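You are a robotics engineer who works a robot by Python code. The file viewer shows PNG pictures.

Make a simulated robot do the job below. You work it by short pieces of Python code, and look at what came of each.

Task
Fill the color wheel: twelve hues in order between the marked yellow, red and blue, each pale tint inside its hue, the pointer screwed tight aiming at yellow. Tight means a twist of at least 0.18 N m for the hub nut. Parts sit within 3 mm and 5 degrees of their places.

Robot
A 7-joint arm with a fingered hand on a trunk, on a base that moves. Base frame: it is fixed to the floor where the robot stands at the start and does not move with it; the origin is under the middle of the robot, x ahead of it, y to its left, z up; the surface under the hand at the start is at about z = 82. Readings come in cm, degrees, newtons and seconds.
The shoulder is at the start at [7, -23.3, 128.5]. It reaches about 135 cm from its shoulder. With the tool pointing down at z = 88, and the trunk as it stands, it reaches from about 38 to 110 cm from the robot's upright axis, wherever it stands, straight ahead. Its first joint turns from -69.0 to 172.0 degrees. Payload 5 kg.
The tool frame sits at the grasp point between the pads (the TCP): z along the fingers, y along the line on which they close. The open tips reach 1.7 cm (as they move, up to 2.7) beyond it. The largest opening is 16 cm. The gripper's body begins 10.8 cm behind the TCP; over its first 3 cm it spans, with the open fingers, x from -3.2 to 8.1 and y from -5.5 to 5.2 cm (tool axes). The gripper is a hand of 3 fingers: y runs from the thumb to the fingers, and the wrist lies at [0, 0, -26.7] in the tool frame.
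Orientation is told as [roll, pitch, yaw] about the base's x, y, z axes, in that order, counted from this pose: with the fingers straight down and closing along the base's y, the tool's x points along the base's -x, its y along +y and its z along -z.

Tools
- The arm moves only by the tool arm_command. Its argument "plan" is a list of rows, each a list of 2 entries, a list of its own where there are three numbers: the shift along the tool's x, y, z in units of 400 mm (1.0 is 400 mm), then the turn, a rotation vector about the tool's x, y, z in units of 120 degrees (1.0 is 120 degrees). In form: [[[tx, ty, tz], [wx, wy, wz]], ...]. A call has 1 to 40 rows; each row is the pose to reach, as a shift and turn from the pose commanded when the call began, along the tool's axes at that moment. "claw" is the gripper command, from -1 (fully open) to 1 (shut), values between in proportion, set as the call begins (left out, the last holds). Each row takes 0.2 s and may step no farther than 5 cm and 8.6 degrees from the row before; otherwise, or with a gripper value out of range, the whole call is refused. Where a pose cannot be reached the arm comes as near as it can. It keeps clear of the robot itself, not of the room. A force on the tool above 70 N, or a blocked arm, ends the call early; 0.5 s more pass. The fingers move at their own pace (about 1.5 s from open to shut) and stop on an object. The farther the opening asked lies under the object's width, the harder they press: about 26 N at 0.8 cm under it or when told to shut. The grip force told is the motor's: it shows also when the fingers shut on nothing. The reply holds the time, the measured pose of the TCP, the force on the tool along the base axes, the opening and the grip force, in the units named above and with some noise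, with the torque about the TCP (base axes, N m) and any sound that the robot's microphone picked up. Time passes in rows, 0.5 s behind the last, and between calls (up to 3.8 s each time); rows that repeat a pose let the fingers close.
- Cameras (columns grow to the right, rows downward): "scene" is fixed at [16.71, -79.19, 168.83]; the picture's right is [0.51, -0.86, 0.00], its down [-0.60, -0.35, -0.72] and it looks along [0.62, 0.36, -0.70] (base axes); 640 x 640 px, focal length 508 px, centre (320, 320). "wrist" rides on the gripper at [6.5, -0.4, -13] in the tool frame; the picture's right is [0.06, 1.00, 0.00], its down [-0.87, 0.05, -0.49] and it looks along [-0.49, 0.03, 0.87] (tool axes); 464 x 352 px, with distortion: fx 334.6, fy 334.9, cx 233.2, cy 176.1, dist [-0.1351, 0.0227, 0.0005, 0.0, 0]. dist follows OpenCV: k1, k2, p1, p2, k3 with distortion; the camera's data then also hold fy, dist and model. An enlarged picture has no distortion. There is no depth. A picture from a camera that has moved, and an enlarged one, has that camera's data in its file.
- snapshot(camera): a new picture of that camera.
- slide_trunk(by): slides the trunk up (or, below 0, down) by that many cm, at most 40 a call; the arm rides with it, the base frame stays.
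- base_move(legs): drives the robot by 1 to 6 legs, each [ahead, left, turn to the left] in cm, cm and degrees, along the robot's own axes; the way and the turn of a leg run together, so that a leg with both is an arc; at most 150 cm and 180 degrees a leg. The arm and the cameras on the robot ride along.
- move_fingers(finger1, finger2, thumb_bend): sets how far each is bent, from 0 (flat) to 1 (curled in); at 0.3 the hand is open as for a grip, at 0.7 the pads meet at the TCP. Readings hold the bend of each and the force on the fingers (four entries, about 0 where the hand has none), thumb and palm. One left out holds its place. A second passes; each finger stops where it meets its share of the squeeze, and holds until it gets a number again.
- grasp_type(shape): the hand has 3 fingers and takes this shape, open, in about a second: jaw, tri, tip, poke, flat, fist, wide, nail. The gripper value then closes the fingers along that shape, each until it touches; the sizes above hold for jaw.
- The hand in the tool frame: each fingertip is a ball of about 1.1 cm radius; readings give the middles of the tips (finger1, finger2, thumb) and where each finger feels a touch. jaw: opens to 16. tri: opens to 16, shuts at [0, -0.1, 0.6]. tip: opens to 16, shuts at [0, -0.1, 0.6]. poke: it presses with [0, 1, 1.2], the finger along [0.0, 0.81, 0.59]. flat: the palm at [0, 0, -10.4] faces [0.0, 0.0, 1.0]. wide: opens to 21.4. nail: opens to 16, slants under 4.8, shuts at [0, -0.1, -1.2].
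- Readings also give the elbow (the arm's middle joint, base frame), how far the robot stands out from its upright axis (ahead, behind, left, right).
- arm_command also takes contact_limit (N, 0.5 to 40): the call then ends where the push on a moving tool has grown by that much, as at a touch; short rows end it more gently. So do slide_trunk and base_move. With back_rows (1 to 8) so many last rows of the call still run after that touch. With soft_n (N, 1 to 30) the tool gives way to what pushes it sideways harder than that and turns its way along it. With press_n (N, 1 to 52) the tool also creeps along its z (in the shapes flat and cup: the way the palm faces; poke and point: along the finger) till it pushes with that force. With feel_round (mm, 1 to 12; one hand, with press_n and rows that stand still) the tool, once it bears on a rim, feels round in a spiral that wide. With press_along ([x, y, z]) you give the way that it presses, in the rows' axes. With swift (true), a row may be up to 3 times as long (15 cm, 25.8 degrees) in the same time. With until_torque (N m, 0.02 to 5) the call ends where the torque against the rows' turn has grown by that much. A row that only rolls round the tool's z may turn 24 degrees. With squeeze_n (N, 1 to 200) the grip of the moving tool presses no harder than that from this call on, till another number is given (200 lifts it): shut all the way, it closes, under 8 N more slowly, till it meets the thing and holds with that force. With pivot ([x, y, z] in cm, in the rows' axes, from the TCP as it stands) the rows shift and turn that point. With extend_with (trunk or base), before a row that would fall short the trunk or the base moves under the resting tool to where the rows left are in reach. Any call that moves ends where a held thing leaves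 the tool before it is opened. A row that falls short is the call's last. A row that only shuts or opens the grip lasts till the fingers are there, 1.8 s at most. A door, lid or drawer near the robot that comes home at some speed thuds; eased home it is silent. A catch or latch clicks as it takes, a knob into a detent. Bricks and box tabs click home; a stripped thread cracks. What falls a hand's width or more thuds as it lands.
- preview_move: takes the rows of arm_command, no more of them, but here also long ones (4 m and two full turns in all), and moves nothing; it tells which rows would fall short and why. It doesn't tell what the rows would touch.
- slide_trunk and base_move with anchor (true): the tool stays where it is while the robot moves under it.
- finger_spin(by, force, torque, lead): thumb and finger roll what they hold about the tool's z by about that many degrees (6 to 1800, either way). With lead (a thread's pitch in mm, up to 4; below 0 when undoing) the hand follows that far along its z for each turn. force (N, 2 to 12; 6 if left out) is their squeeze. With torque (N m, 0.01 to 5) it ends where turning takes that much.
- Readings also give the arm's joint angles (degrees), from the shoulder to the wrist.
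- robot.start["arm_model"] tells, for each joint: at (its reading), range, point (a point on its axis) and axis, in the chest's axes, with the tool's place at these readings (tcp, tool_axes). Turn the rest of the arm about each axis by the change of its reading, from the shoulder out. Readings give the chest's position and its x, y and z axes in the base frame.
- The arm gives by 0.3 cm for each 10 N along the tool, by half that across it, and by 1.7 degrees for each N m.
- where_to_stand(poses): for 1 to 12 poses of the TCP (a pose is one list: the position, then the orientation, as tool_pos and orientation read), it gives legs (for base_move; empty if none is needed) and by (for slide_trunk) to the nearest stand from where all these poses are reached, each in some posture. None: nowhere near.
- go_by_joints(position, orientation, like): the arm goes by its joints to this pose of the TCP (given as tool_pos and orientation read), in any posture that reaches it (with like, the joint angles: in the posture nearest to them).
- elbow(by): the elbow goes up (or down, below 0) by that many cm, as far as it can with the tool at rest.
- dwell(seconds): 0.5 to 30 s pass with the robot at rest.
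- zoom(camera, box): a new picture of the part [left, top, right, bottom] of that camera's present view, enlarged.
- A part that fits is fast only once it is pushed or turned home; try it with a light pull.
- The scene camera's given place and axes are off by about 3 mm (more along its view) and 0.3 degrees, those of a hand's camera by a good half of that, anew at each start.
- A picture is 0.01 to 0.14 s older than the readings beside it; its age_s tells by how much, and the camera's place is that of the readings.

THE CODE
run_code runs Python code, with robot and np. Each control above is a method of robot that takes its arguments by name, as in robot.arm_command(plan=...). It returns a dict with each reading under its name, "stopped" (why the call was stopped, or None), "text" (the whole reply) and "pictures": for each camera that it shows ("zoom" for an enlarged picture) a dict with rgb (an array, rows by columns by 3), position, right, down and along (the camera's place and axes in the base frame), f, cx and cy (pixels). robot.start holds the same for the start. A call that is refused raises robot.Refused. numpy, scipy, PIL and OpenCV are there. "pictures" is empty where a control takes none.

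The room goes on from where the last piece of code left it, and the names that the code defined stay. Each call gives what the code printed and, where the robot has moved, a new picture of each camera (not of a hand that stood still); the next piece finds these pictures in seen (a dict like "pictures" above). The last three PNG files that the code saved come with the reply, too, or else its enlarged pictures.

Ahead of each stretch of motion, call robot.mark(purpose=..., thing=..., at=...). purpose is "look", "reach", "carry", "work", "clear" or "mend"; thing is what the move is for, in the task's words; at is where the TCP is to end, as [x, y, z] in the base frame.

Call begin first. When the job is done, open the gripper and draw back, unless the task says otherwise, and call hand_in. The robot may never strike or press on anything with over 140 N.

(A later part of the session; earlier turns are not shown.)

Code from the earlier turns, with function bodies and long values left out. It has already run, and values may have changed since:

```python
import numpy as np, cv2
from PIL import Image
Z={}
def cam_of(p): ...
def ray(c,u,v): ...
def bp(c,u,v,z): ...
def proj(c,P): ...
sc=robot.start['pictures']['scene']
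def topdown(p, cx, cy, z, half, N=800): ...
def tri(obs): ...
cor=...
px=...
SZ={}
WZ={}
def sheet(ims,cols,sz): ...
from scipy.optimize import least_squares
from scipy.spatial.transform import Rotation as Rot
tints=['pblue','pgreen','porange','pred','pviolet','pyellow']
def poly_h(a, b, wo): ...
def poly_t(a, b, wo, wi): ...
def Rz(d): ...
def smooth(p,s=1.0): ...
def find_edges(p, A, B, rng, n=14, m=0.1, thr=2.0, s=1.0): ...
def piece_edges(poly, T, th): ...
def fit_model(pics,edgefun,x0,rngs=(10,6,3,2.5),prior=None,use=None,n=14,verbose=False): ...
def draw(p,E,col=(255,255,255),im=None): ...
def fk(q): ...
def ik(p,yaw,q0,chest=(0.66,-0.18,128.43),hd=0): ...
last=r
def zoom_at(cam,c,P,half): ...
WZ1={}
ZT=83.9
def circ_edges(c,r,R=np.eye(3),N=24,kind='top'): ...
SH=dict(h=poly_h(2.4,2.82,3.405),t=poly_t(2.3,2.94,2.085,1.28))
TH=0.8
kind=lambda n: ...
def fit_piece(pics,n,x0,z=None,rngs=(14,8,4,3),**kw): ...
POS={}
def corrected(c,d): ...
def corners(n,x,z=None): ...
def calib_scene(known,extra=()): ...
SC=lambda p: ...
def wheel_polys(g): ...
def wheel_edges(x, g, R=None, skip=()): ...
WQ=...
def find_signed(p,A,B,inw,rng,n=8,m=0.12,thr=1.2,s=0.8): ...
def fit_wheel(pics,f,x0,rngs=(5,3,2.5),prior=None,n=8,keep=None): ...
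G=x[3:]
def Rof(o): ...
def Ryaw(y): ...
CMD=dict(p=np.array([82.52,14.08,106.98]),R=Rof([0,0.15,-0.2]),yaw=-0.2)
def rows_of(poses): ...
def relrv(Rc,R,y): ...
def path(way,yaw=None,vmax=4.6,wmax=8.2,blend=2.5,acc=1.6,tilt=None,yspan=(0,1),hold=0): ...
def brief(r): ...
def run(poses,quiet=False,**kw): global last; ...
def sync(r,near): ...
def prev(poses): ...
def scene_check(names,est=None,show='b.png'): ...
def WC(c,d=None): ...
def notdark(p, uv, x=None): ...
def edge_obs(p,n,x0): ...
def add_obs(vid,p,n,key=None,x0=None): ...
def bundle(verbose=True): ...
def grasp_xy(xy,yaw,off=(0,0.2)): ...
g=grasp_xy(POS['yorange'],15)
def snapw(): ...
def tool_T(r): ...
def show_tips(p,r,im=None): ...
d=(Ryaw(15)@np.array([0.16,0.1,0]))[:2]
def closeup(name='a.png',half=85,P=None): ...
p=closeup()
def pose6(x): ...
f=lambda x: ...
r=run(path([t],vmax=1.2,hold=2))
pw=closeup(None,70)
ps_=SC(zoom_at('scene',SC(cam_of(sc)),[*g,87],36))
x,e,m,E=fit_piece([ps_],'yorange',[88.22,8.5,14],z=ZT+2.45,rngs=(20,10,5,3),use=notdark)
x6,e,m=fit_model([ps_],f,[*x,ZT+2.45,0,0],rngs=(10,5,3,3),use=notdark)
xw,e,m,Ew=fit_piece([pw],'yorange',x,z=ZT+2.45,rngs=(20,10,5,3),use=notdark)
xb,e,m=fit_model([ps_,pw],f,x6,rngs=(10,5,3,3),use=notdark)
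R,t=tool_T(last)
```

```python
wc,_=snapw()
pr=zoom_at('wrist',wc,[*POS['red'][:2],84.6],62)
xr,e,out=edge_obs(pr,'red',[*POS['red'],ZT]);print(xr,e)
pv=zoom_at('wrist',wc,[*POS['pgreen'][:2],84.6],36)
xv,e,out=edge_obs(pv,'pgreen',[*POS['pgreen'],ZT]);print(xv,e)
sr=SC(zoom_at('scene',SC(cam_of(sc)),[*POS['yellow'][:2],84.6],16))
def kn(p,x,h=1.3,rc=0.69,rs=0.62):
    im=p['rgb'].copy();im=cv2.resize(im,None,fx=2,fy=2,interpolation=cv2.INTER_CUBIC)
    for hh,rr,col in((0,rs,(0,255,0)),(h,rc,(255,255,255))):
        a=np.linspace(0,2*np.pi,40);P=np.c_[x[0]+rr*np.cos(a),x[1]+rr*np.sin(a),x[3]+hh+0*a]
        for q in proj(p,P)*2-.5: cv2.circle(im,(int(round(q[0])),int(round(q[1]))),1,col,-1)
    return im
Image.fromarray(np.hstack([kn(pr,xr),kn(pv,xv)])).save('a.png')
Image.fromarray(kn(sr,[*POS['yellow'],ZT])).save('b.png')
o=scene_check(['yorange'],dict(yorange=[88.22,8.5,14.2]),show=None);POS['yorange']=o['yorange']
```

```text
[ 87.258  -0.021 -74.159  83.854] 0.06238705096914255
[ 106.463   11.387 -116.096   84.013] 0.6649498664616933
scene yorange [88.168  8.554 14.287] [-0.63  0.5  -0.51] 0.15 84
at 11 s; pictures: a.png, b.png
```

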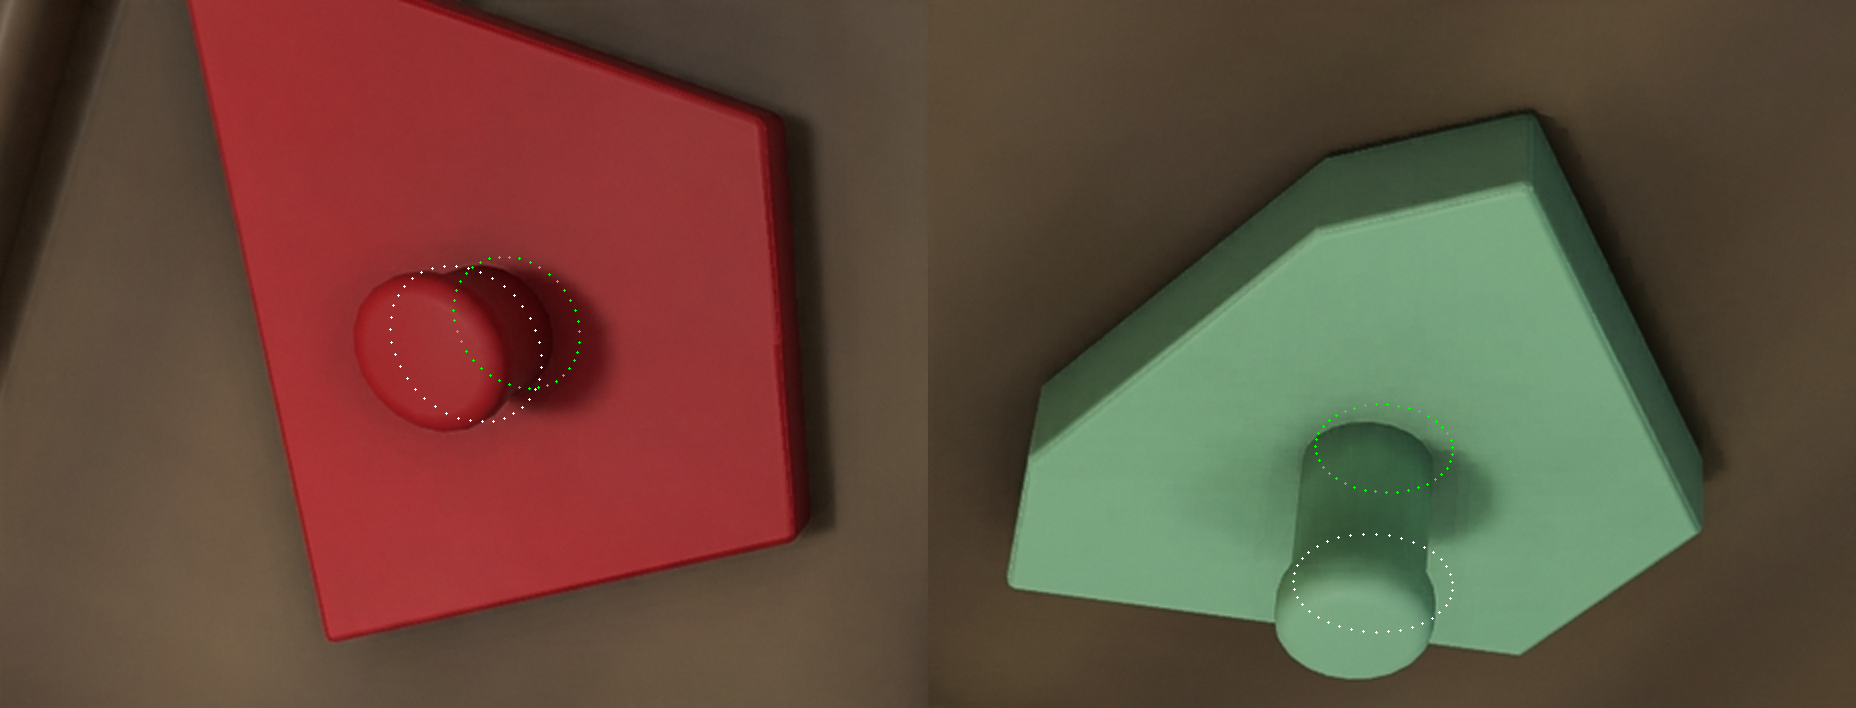

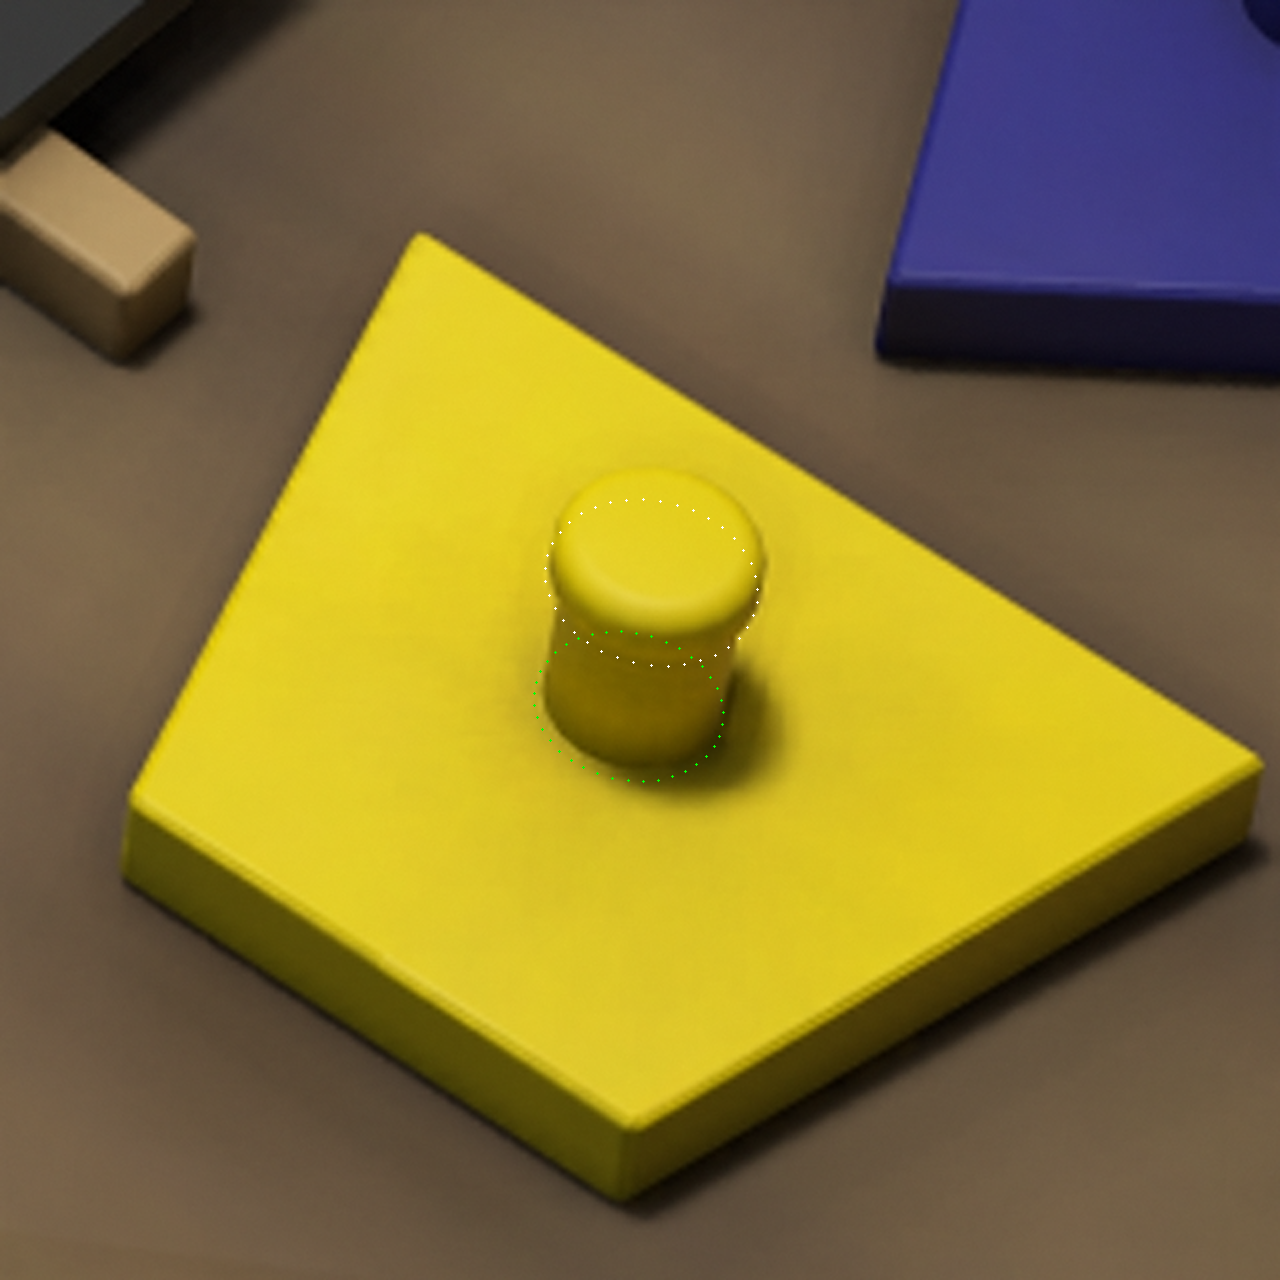

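```python
def fit_knob(views,x0=(0.05,0,1.35,0.69,0.6),rngs=(12,8,4,3)):
    # views: (pic, pose x[x,y,yaw,z]); far half of the cap's rim and near half of the stem's foot
    x=np.array(x0,float)
    def mk(x,p,q):
        c=np.array([q[0],q[1],q[3]])+Rz(q[2])@[x[0],x[1],0];v=p['position']-c;a0=np.arctan2(v[1],v[0]);E=[]
        for h,rr,lo,hi in((x[2],x[3],80,280),(0,x[4],-70,70)):
            a=a0+np.radians(np.linspace(lo,hi,15));P=c+np.c_[rr*np.cos(a),rr*np.sin(a),h+0*a];E+=[(P[i],P[i+1]) for i in range(14)]
        return E
    for rng in rngs:
        obs=[(p,q,[(i,find_edges(p,A,B,rng,n=1,m=.5,thr=.8)) for i,(A,B) in enumerate(mk(x,p,q))]) for p,q in views]
        def res(x):
            r=[]
            for p,q,L in obs:
                E=mk(x,p,q)
                r+=[((proj(p,(E[i][0]+E[i][1])/2)-M[0,1:3])@M[0,3:5]) for i,M in L if len(M)]
            return np.array(r)
        x=least_squares(res,x,loss='cauchy',f_scale=max(.5,rng/5)).x
    return x,np.median(abs(res(x))),mk
for n in ['red','teal','violet','ygreen','rviolet','pgreen']:
    V=[]
    for p in (WZ[n],WZ1[n],SC(SZ[n])):
        x,e,_=edge_obs(p,n,[*POS[n],ZT]);V.append((p,x))
    print(n,*fit_knob(V,rngs=(6,4,3))[:2])
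for n in ['yellow','blue','green','pred','pyellow']:
    p=SC(SZ[n]);print(n,*fit_knob([(p,[*POS[n],ZT])],rngs=(6,4,3))[:2])
Image.fromarray(cv2.resize(draw(pr,piece_edges(SH['h'],(Rz(xr[2]),xr[[0,1,3]]),TH)),None,fx=2,fy=2)).save('a.png')
```

```text
red [0.01  0.025 1.61  0.694 0.568] 0.35915665700143246
teal [-0.001 -0.019  1.667  0.639  0.552] 0.3545879251177846
violet [ 0.044 -0.005  1.52   0.707  0.556] 0.4175595739344948
ygreen [0.041 0.016 1.631 0.685 0.547] 0.34575208190948403
rviolet [ 0.075 -0.007  1.607  0.652  0.556] 0.3288275441506899
pgreen [-0.025  0.005  1.648  0.646  0.557] 0.2557744659289049
yellow [0.048 0.01  1.607 0.693 0.568] 0.17848054491342302
blue [0.011 0.033 1.573 0.692 0.593] 0.15231341857724878
green [0.057 0.022 1.587 0.695 0.578] 0.14591044918114077
pred [ 0.077 -0.024  1.507  0.674  0.614] 0.17745554876915084
pyellow [-0.043 -0.019  1.485  0.678  0.61 ] 0.1473979958702111
at 11 s; pictures: a.png
```

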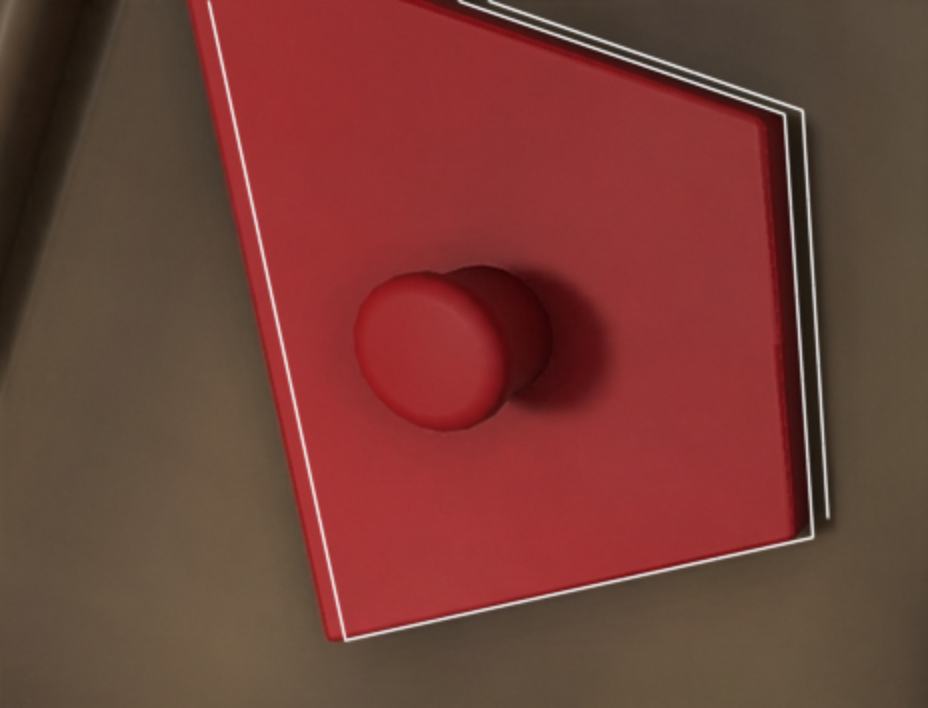

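```python
g=grasp_xy(POS['yorange'],15,(0.24,0.35))
robot.mark(purpose='mend',thing='yellow-orange hue piece',at=[g[0],g[1],85.4])
sync(last,15)
r=run(path([[*g,87.9],[*g,86.2]],vmax=0.6,blend=.3),claw=0.68)
print(r['fingertips'])
r=run(path([[*g,85.0]],vmax=0.15,acc=0.5),contact_limit=2.0);print(r['text'])
p=closeup('a.png',70)
Image.fromarray(zoom_at('scene',SC(cam_of(sc)),[*g,85],30)['rgb']).save('b.png')
```

```text
t 12.5 pos [88.42, 8.22, 86.06] ori [0.2, 0.0, 15.1] F [0.1, 0.7, -0.3] M [-0.02, 0.01, 0.01] gap 2.59 gf 0.1 q [103.9, 9.0, -117.4, 95.7, -63.6, 11.0, 70.8] stop None
   meas-cmd [-0.07 -0.06 -0.14] [0.19 0.05 0.  ]
    ["joints allow a turn about the tool's z of: [100.0, -250.0]"]
[[1.5, 2.35, 0.64], [-1.46, 2.39, 0.63], [-0.01, -2.49, 0.52]]
t 14.8 pos [88.33, 8.18, 85.21] ori [0.2, 0.0, 15.1] F [-1.0, 0.6, 0.4] M [0.03, 0.05, 0.01] gap 2.57 gf 0.0 q [103.2, 8.9, -117.6, 95.3, -63.3, 10.4, 70.6] stop stopped in row 9: the force on the tool changed by as much as was asked; the commanded pose now lies on the row's line, as far along as the tool got
   meas-cmd [0. 0. 0.] [0. 0. 0.]
    ['touch: [-, [-1.5, 2.09, 1.74], -]', "joints allow a turn about the tool's z of: [100.0, -250.0]", "stopped in row 9: the force on the tool changed by as much as was asked; the commanded pose now lies on the row's line, as far along as the tool got"]
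time: 14.8
tool_pos: [88.33, 8.18, 85.21]
orientation: [0.2, 0.0, 15.1]
contact_force: [-1.0, 0.6, 0.4]
moment: [0.03, 0.05, 0.01]
finger_gap: 2.57
grasp_force: 0.0
shape: tip
bend: [0.64, 0.64, 0.64]
finger forces: [0.0, 0.3, 0.1, 0.0, 0.0, 0.0]
fingertips: [[1.44, 2.31, 0.62], [-1.46, 2.39, 0.63], [-0.01, -2.49, 0.52]]
touch: [-, [-1.5, 2.09, 1.74], -]
joint angles: [103.2, 8.9, -117.6, 95.3, -63.3, 10.4, 70.6]
elbow: [75.9, -28.68, 139.44]
joints allow a turn about the tool's z of: [100.0, -250.0]
trunk travel left (down, up): [-67.5, 26.5]
robot x, y, heading: [14.44, -0.05, -0.2]
stands out: [78.9, 28.0, 28.0, 37.3]
chest position: [14.88, -0.19, 128.41]
chest axes: [[1.0, -0.0017, -0.0052], [0.0017, 1.0, 0.0018], [0.0052, -0.0018, 1.0]]
stopped in row 9: the force on the tool changed by as much as was asked; the commanded pose now lies on the row's line, as far along as the tool got
at 15 s; pictures: scene, wrist, a.png, b.png
```

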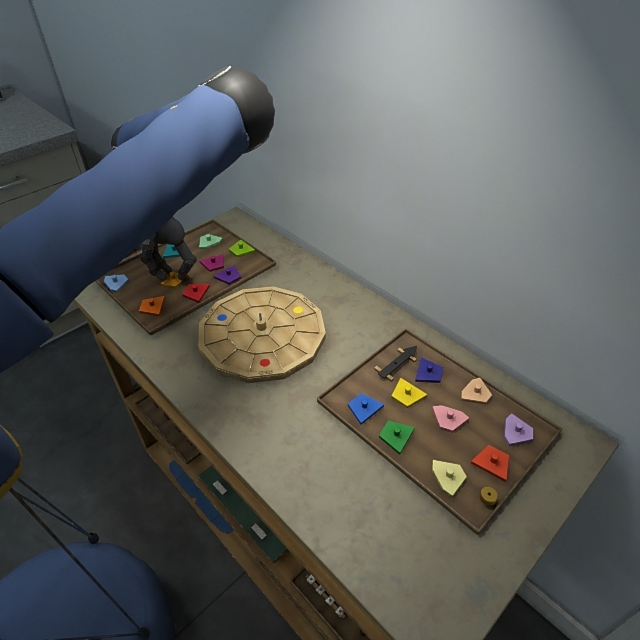

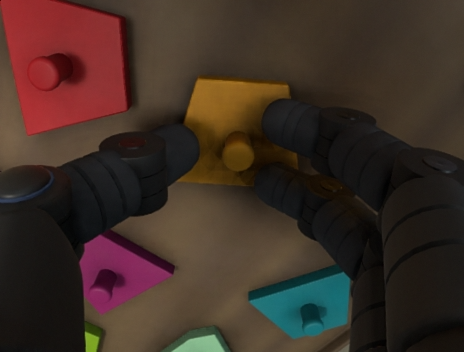

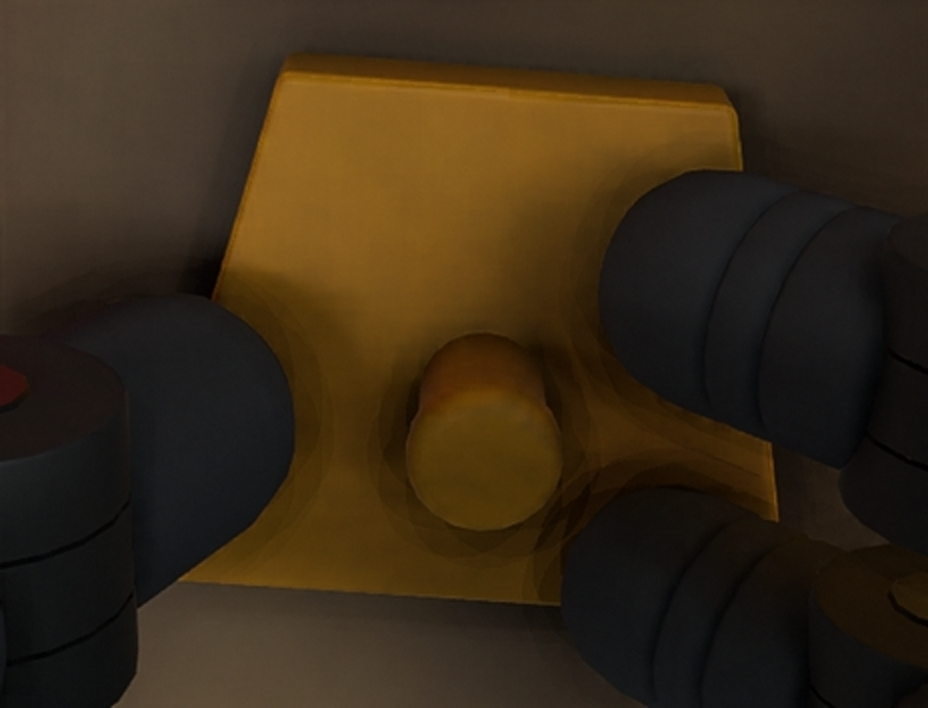

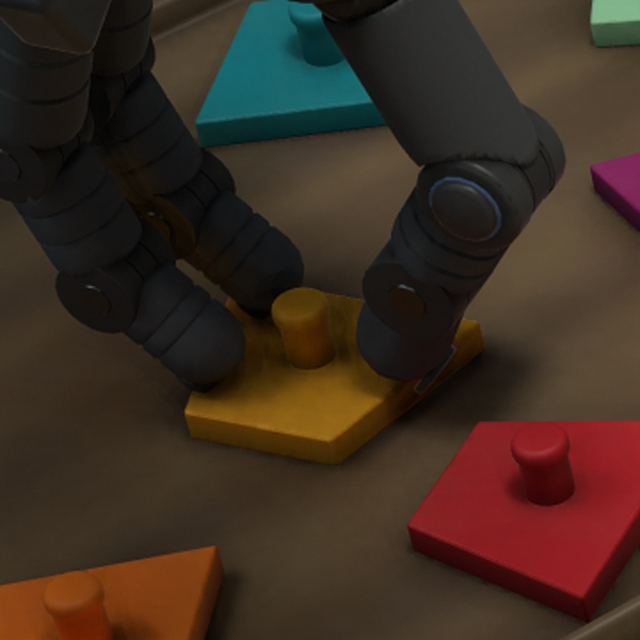

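```python
touchrec=(p,dict(last))
def still(k=1): return [(CMD['p'],CMD['R'],CMD['yaw'])]*k
r=run(still(3),claw=1,squeeze_n=6);print(r['text'])
p=closeup('a.png',70)
Image.fromarray(zoom_at('scene',SC(cam_of(sc)),[*g,85],30)['rgb']).save('b.png')
```

```text
t 16.1 pos [88.32, 8.2, 85.25] ori [0.2, 0.0, 15.1] F [-0.2, 0.7, 0.8] M [-0.05, 0.02, 0.01] gap 0.91 gf 6.1 q [103.2, 8.9, -117.6, 95.3, -63.3, 10.4, 70.6] stop None
   meas-cmd [-0.01  0.02  0.04] [0. 0. 0.]
    ['mean force: [-0.03, 0.13, 1.7]', 'touch: [-, [-1.14, 0.51, 1.28], -]', "joints allow a turn about the tool's z of: [100.0, -250.0]"]
time: 16.1
tool_pos: [88.32, 8.2, 85.25]
orientation: [0.2, 0.0, 15.1]
contact_force: [-0.2, 0.7, 0.8]
mean force: [-0.03, 0.13, 1.7]
moment: [-0.05, 0.02, 0.01]
finger_gap: 0.91
grasp_force: 6.1
shape: tip
bend: [0.71, 0.71, 0.64]
finger forces: [0.3, 1.2, 0.0, 0.1, 0.0, 0.0]
fingertips: [[1.49, 0.87, 0.63], [-1.41, 0.94, 0.63], [0.08, -2.23, 0.38]]
touch: [-, [-1.14, 0.51, 1.28], -]
joint angles: [103.2, 8.9, -117.6, 95.3, -63.3, 10.4, 70.6]
elbow: [75.9, -28.68, 139.44]
joints allow a turn about the tool's z of: [100.0, -250.0]
trunk travel left (down, up): [-67.5, 26.5]
robot x, y, heading: [14.44, -0.05, -0.2]
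stands out: [78.9, 28.0, 28.0, 37.3]
chest position: [14.86, -0.18, 128.41]
chest axes: [[1.0, -0.0017, -0.005], [0.0017, 1.0, 0.0018], [0.005, -0.0018, 1.0]]
at 16 s; pictures: scene, wrist, a.png, b.png
```

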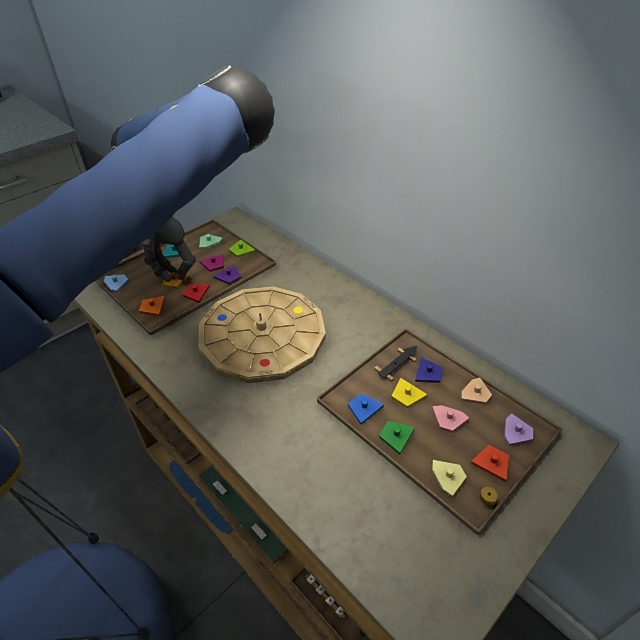

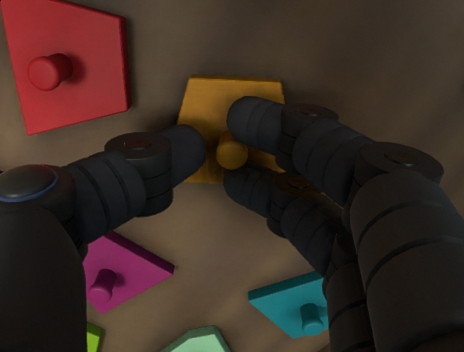

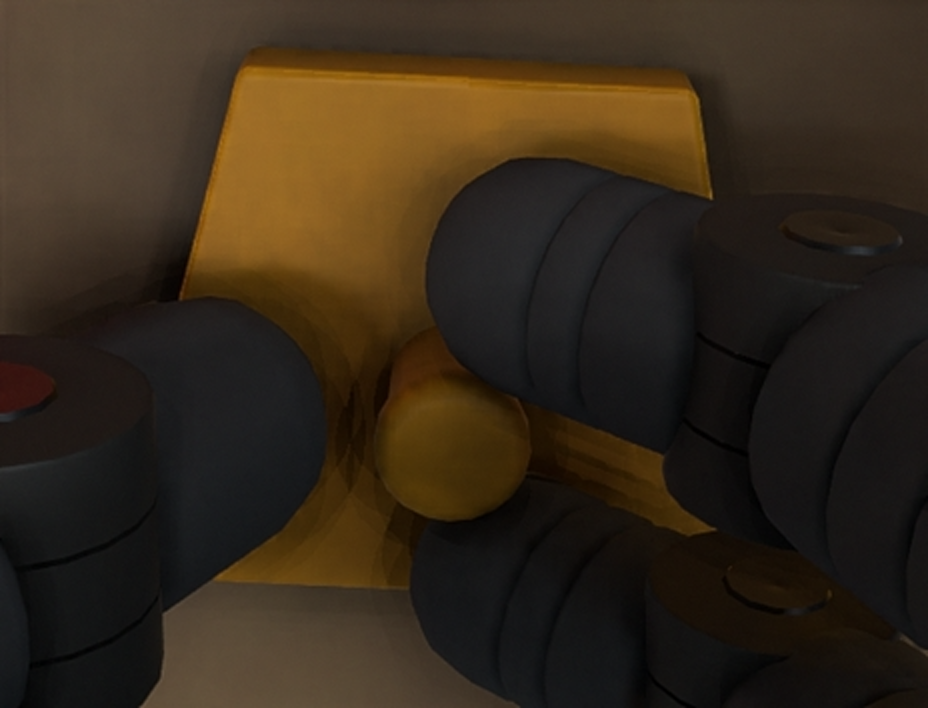

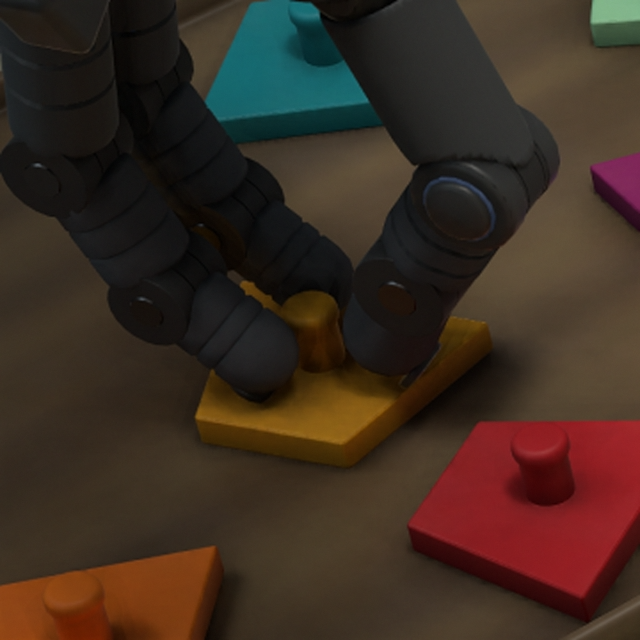

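```python
t=CMD['p']+[0,0,0.17]
r=run(path([t],hold=3),claw=1,squeeze_n=6);print(r['text'])
p=closeup('a.png',70)
Image.fromarray(zoom_at('scene',SC(cam_of(sc)),[*g,85],30)['rgb']).save('b.png')
```

```text
t 17.2 pos [88.51, 8.25, 85.28] ori [0.2, 0.0, 15.1] F [1.4, 0.3, 0.5] M [0.02, 0.01, 0.0] gap 0.71 gf 4.2 q [103.2, 8.8, -117.5, 95.3, -63.4, 10.5, 70.6] stop None
   meas-cmd [ 0.18  0.07 -0.1 ] [0.19 0.05 0.  ]
    ['mean force: [0.18, 0.24, -0.26]', 'touch: [[0.74, 0.24, 0.46], [-0.71, 0.18, 0.47], [0.01, -0.71, 0.55]]', "joints allow a turn about the tool's z of: [100.0, -250.0]"]
time: 17.2
tool_pos: [88.51, 8.25, 85.28]
orientation: [0.2, 0.0, 15.1]
contact_force: [1.4, 0.3, 0.5]
mean force: [0.18, 0.24, -0.26]
moment: [0.02, 0.01, 0.0]
finger_gap: 0.71
grasp_force: 4.2
shape: tip
bend: [0.71, 0.71, 0.66]
finger forces: [0.7, 0.9, 0.0, 0.0, 0.8, 0.1]
fingertips: [[1.53, 0.67, 0.55], [-1.53, 0.7, 0.51], [0.04, -1.68, 0.3]]
touch: [[0.74, 0.24, 0.46], [-0.71, 0.18, 0.47], [0.01, -0.71, 0.55]]
joint angles: [103.2, 8.8, -117.5, 95.3, -63.4, 10.5, 70.6]
elbow: [76.47, -28.94, 139.5]
joints allow a turn about the tool's z of: [100.0, -250.0]
trunk travel left (down, up): [-67.5, 26.5]
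robot x, y, heading: [14.44, -0.05, -0.2]
stands out: [78.9, 28.0, 28.0, 37.3]
chest position: [14.88, -0.19, 128.41]
chest axes: [[1.0, -0.0017, -0.0052], [0.0017, 1.0, 0.0018], [0.0052, -0.0018, 1.0]]
at 17 s; pictures: scene, wrist, a.png, b.png
```

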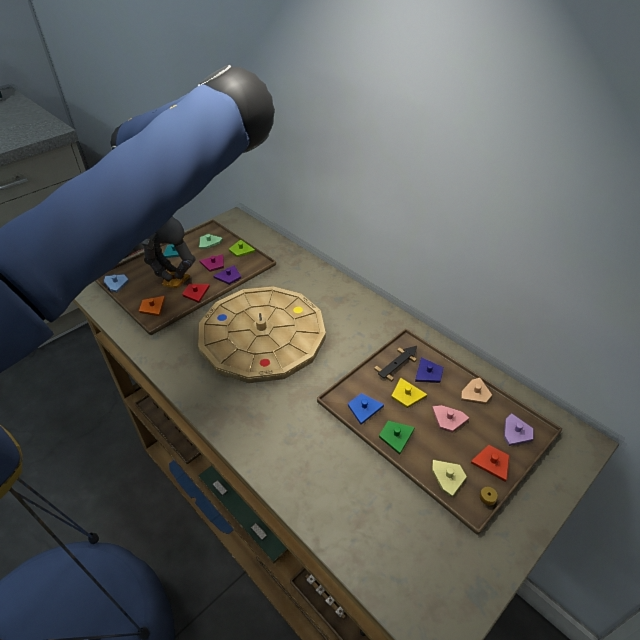

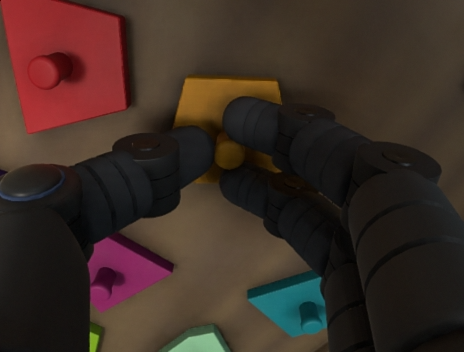

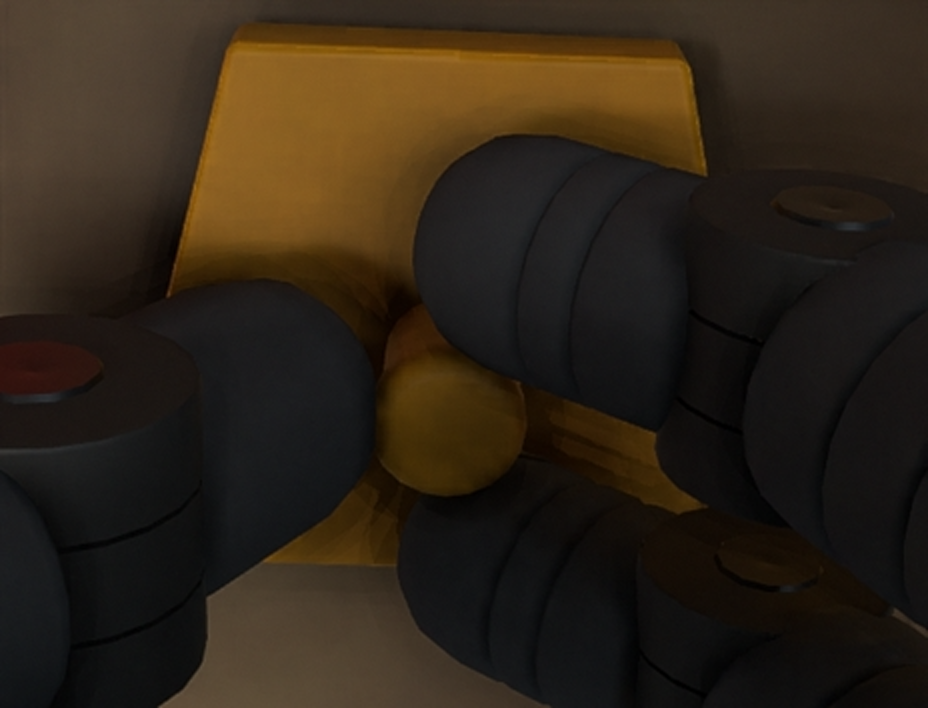

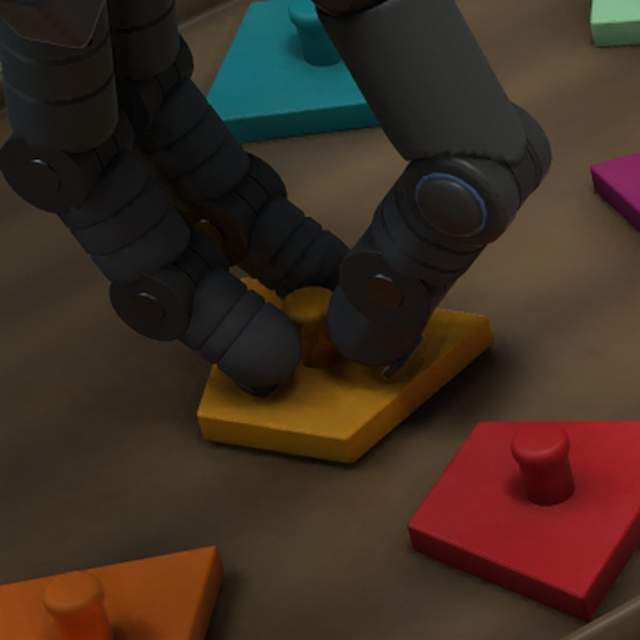

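```python
robot.mark(purpose='carry',thing='yellow-orange hue piece',at=[91.2,-31.5,85.6])
t=CMD['p']+[0,0,2.5]
r=run(path([t],vmax=0.8,hold=1));print(r['fingertips'],r['finger forces'],r['bend'])
p=closeup('a.png',70)
Image.fromarray(zoom_at('scene',SC(cam_of(sc)),[*g,87],30)['rgb']).save('b.png')
```

```text
t 18.8 pos [88.38, 8.28, 87.97] ori [0.2, 0.0, 15.1] F [0.5, 0.1, -0.3] M [-0.02, -0.01, 0.0] gap 0.68 gf 3.9 q [104.7, 9.3, -116.3, 96.0, -64.7, 11.8, 70.8] stop None
   meas-cmd [0.05 0.1  0.09] [0.19 0.05 0.  ]
    ['touch: [[0.75, 0.33, 0.49], [-0.66, 0.21, 0.47], [0.03, -0.7, 0.52]]', "joints allow a turn about the tool's z of: [100.0, -260.0]"]
[[1.53, 0.67, 0.55], [-1.53, 0.7, 0.51], [-0.02, -1.69, 0.36]] [0.8, 0.8, 0.0, 0.1, 0.8, 0.0] [0.71, 0.71, 0.66]
at 19 s; pictures: scene, wrist, a.png, b.png
```

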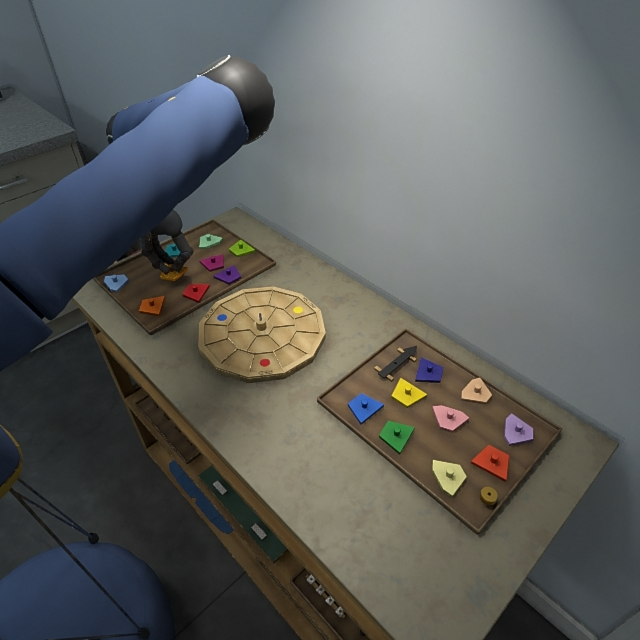

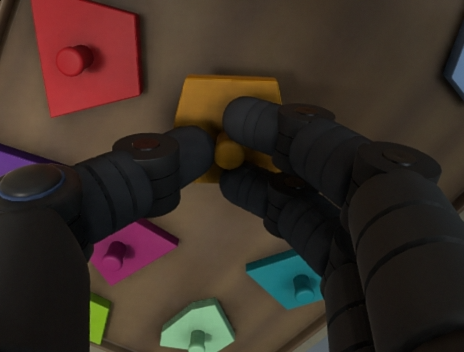

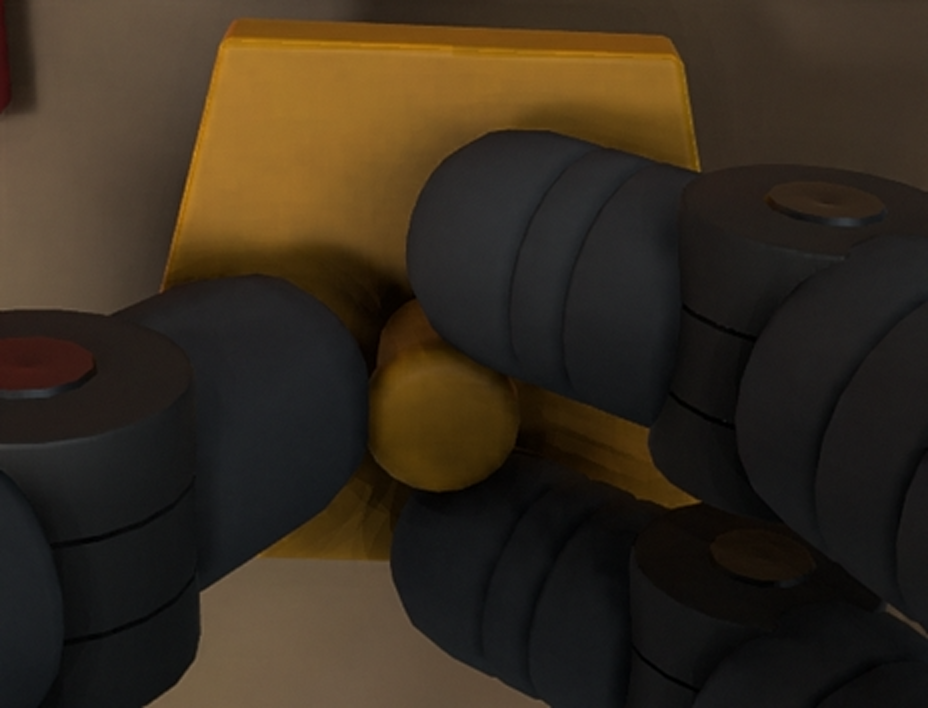

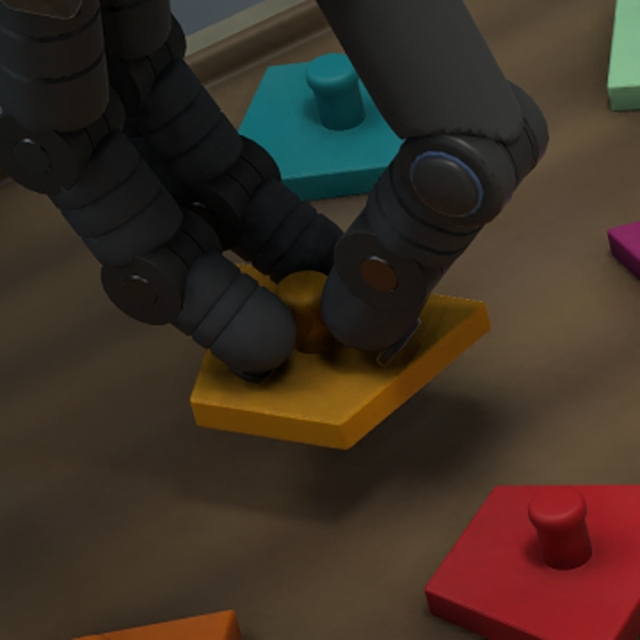

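```python
def coarse(p,E,rng=40,step=2):
    # best image shift of the top outline, by oriented colour gradient
    im=smooth(p,1.5);gy,gx=np.gradient(im,axis=(0,1));notdark(p,np.zeros((1,2)));ok=(p['_dark']==0)
    U=[];N=[]
    for A,B,k,nr in E:
        if k!='top': continue
        t=np.linspace(.1,.9,16)[:,None];uv=proj(p,A+(B-A)*t);d=uv[-1]-uv[0];d/=np.linalg.norm(d);U.append(uv);N.append(np.tile([-d[1],d[0]],(16,1)))
    U=np.vstack(U);N=np.vstack(N);o=np.arange(-rng,rng+1,step);H,Wd=ok.shape
    u=(U[None,None,:,0]+o[None,:,None]+0*o[:,None,None]).astype(int);v=(U[None,None,:,1]+o[:,None,None]+0*o[None,:,None]).astype(int)
    ins=(u>0)&(u<Wd)&(v>0)&(v<H);u=np.clip(u,0,Wd-1);v=np.clip(v,0,H-1)
    g=np.linalg.norm(gx[v,u]*N[:,0,None]+gy[v,u]*N[:,1,None],axis=-1)*ins*ok[v,u]
    s=np.minimum(g,5).sum(-1);i,j=np.unravel_index(s.argmax(),s.shape);return np.array([o[j],o[i]],float),s.max()/len(U)
def find_piece(p,n,x0,z,dyaw=(0,),rng=40):
    best=None
    for dy in dyaw:
        E=piece_edges(SH[kind(n)],(Rz(x0[2]+dy),np.array([x0[0],x0[1],z])),TH);d,s=coarse(p,E,rng)
        if best is None or s>best[0]: best=(s,d,dy)
    P=bp(p,*(proj(p,[x0[0],x0[1],z])+best[1]),z);return np.array([P[0],P[1],x0[2]+best[2]])
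def measure(p,n,x0,z,tilt=0.01,zsd=0.4,dyaw=(-3,0,3),rng=40):
    x=find_piece(p,n,x0,z,dyaw,rng)
    f=lambda x:piece_edges(SH[kind(n)],pose6(x),TH)
    pr=lambda x:np.array([(x[3]-z)/zsd,x[4]/tilt,x[5]/tilt])*0.6
    x,e,m=fit_model([p],f,[*x,z,0,0],rngs=(7,5,3,2.5),prior=pr,use=notdark,n=24)
    return x,e,m,f(x)
def edge_obs(p,n,x0):
    x,e,m,E=measure(p,n,x0[:3],x0[3]);out=[]
    for ei,(A,B,k,nr) in enumerate(E):
        if k!='top': continue
        M=find_edges(p,A,B,2.5)
        if len(M): M=M[notdark(p,M[:,1:3])]
        if len(M)>2: out.append((ei,M))
    return x,e,out
ZT=83.47;DW=np.array([0,0,0.45,0,0,0.])
OBS=[]
for n in WZ:
    if n!='yorange': add_obs(0,WZ[n],n)
for n in WZ1:
    if n!='yorange': add_obs(1,WZ1[n],n)
print(add_obs(3,pr,'red'),add_obs(3,pv,'pgreen'),add_obs(4,touchrec[0],'yorange',key='yo2'))
wc,_=snapw()
for n,h in (('red',66),('teal',50),('rviolet',50)): print(n,add_obs(5,zoom_at('wrist',wc,[*POS[n][:2],ZT],h),n))
ANCH=[('yo2',None)]
def bundle(verbose=True,zfix=83.47):
    keys=sorted({o[2] for o in OBS});vids=sorted({o[0] for o in OBS})
    x0={o[2]:o[5][:3] for o in OBS}
    v0=np.r_[DW,ZT,0,0,np.concatenate([x0[k] for k in keys]),np.zeros(6*len(vids))]
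    def res(v):
        r=[v[:3]/[0.2,.2,.6],v[3:6]/0.2,v[7:9]/0.05,[(v[6]-zfix)/0.05]];V=v[9+3*len(keys):].reshape(-1,6)
        r+=[V[:,:3].ravel()/0.06,V[:,3:].ravel()/0.12]
        for vid,c,key,n,out,_ in OBS:
            cc=corrected(WC(c,v[:6]),V[vids.index(vid)]);x=v[9+3*keys.index(key):][:3]
            E=piece_edges(SH[kind(n)]*(1+v[7+(n in tints)]),(Rz(x[2]),np.array([x[0],x[1],v[6]])),TH)
            for ei,M in out:
                A,B=E[ei][:2];r.append(((proj(cc,A+(B-A)*M[:,:1])-M[:,1:3])*M[:,3:5]).sum(1)/np.sqrt(len(M))/0.7)
        return np.concatenate(r)
    s=least_squares(res,v0,loss='soft_l1');v=s.x
    C=np.linalg.inv(s.jac.T@s.jac)
    if verbose: print('DW',v[:6],'z',v[6],'scale',v[7:9],'sd',np.sqrt(np.diag(C))[:9],'cost',s.cost,'\nviews',v[9+3*len(keys):].reshape(-1,6))
    return v,{k:v[9+3*i:12+3*i] for i,k in enumerate(keys)}
v,kp=bundle()
for k in kp: print(k,kp[k],kp[k]-POS.get(k,POS['yorange']))
R,t=tool_T(last)
for d in (DW,v[:6]):
    ph=WC(closeup(None,75),d);x,e,m,E=measure(ph,'yorange',[t[0],t[1],14],t[2]-1.9,tilt=3);print('hand',x,e,m,R.T@(x[[0,1,3]]-t),R.T@(x[[0,1,3]]-CMD['p']))
Image.fromarray(cv2.resize(show_tips(ph,last,draw(ph,E)),None,fx=2,fy=2)).save('a.png')
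```

```text
(array([ 87.644,  -0.189, -74.19 ,  83.332,   0.   ,  -0.   ]), np.float64(0.1134674750289378)) (array([ 106.975,   11.394, -113.299,   83.535,   -0.003,   -0.28 ]), np.float64(0.11638042629625941)) (array([88.519,  8.438, 14.243, 83.441,  0.   ,  0.   ]), np.float64(0.1636895226745182))
red (array([ 87.481,  -0.205, -74.097,  83.206,   0.   ,  -0.   ]), np.float64(0.1084008407540969))
teal (array([  98.125,   16.775, -137.741,   83.46 ,    0.001,   -0.   ]), np.float64(0.09747549423141733))
rviolet (array([99.347,  3.657, 55.125, 83.369, -0.   ,  0.   ]), np.float64(0.10423416795178923))
DW [ 0.054  0.16   0.266  0.196 -0.11   0.004] z 83.46790422309924 scale [0.005 0.007] sd [0.192 0.222 0.184 0.097 0.124 0.161 0.05  0.004 0.004] cost 18.988248424976156 
views [[-0.004 -0.018  0.053  0.02   0.021  0.01 ]
 [ 0.034 -0.021 -0.034 -0.115 -0.061  0.001]
 [-0.09   0.009 -0.001  0.033  0.166  0.01 ]
 [ 0.     0.    -0.079 -0.011  0.021 -0.   ]
 [ 0.027  0.032  0.058 -0.013 -0.031 -0.041]]
orange [ 77.724   5.709 -58.014] [ 0.243 -0.077 -0.008]
pblue [ 79.816  20.857 159.519] [ 0.243 -0.056  0.036]
pgreen [ 107.032   11.463 -113.351] [ 0.369 -0.133 -0.14 ]
red [ 87.496  -0.184 -74.153] [ 0.283 -0.219  0.081]
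rviolet [99.536  3.652 55.234] [ 0.35  -0.183 -0.01 ]
teal [  98.381   16.911 -137.817] [ 0.329 -0.095  0.002]
violet [97.308 -3.46  73.195] [ 0.354 -0.24   0.089]
ygreen [108.672   1.054 -17.072] [ 0.399 -0.199  0.044]
yo2 [88.543  8.472 14.33 ] [ 0.375 -0.082  0.043]
hand [88.364  8.052 16.308 86.067 -0.257 -0.02 ] 0.1539704869626889 72 [ 0.074 -0.222  1.902] [ 0.    -0.139  1.813]
hand [88.356  8.073 16.198 86.283 -0.628  0.094] 0.14802161940304842 72 [ 0.077 -0.2    1.686] [ 0.002 -0.116  1.597]
at 19 s; pictures: a.png
```

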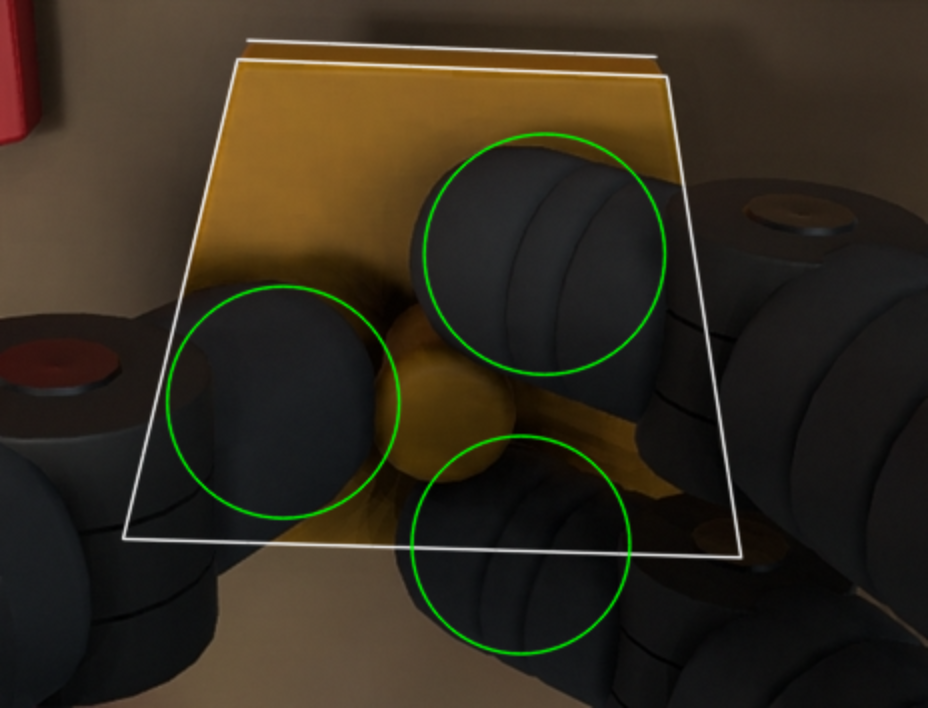

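```python
DW=v[:6].copy();SH['h']=SH['h']*(1+v[7]);SH['t']=SH['t']*(1+v[8])
known={k:kp[k] for k in kp if k in px}
DS,fr,e=calib_scene(known);print(DS,e);fr.pop('yorange')
POS.update(known);POS.update(fr);print({k:POS[k].round(2) for k in fr})
WQc=[SC(q) for q in WQ];ZW0=84.1
f=lambda x:wheel_edges([x[0],x[1],ZW0,x[2]],x[3:])
c0=bp(SC(Z['wheel']),cor[:,0],cor[:,1],ZW0).mean(0)
x,e,m=fit_wheel(WQc,f,[c0[0]-.04,c0[1]-.02,-21.1,*(np.array(G)*1.005)],rngs=(6,4,3));print(x,e,m)
WX=np.array([x[0],x[1],ZW0,x[2]]);G=x[3:].copy()
SLOT=dict(yellow=0,ygreen=1,green=2,teal=3,blue=4,bviolet=5,violet=6,rviolet=7,red=8,rorange=9,orange=10,yorange=11,pyellow=0,pgreen=2,pblue=4,pviolet=6,pred=8,porange=10)
def slot_r(k):
    po,pi_,_=wheel_polys(G);pk=po if k=='h' else pi_;S=SH[k]
    return (pk[:,0].max()-S[:,0].max()+pk[:,0].min()-S[:,0].min())/2
def slot(n,W=None):
    W=WX if W is None else W;a=W[3]+30*SLOT[n];rr=slot_r(kind(n))
    return np.array([W[0]+rr*np.cos(np.radians(a)),W[1]+rr*np.sin(np.radians(a)),a])
wrap=lambda a:(a+180)%360-180
print(slot_r('h'),slot_r('t'),slot('yorange'))
s=slot('yorange');yw=CMD['yaw']+wrap(s[2]-16.25)
g=grasp_xy(s,yw,(0.04,-0.16))
p0=CMD['p']
ps=path([[p0[0],p0[1],94],[g[0],g[1],94],[g[0],g[1],88.3]],yaw=yw,vmax=3.6,wmax=7,yspan=(0.05,.85));print(len(ps),prev(ps))
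robot.mark(purpose='carry',thing='yellow-orange hue piece',at=[g[0],g[1],86.2])
r=run(ps);print(r['fingertips'],r['finger forces'])
```

```text
[ 0.633 -0.073  0.614  0.284 -0.12   0.048] 0.286621710322784
{'bviolet': array([ 92.59, -62.69, 101.75]), 'yellow': array([ 84.51, -60.95, -11.35]), 'blue': array([  76.73,  -54.68, -107.49]), 'green': array([ 73.91, -63.19, -91.36]), 'rorange': array([ 77.76, -81.48, 175.53]), 'porange': array([ 92.37, -73.5 ,  77.89]), 'pred': array([ 83.08, -70.84,   8.23]), 'pviolet': array([ 86.98, -83.61, 102.62]), 'pyellow': array([ 70.68, -75.29, 138.4 ])}
[ 84.533 -23.27  -21.158  14.825  13.541   8.017   0.09    2.477] 0.1400329344300458 1353
11.035003482973377 5.523547350346877 [ 91.454 -31.865 308.842]
16 every row is in reach
fingertips at the last pose, as now bent (base frame): [[91.4, -30.1, 87.9], [93.2, -32.4, 87.9], [90.3, -32.8, 88.0]]
t 22.4 pos [91.79, -31.73, 88.38] ori [-0.2, -0.3, -52.1] F [0.3, 0.3, -0.1] M [0.01, -0.02, 0.0] gap 0.42 gf 4.0 q [106.1, 43.7, -119.5, 100.7, -70.4, 7.6, 107.5] stop None
   meas-cmd [0.18 0.07 0.08] [-0.36 -0.03  0.21]
    ['touch: [[0.76, 0.22, 0.58], [-0.6, 0.37, 0.43], [-0.02, -0.76, 0.57]]', "joints allow a turn about the tool's z of: [70.0, -280.0]"]
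[[1.49, 0.63, 0.48], [-1.5, 0.4, 0.53], [0.05, -1.73, 0.42]] [1.8, 1.3, 0.0, 0.0, 1.8, 0.1]
at 22 s; pictures: scene, wrist
```

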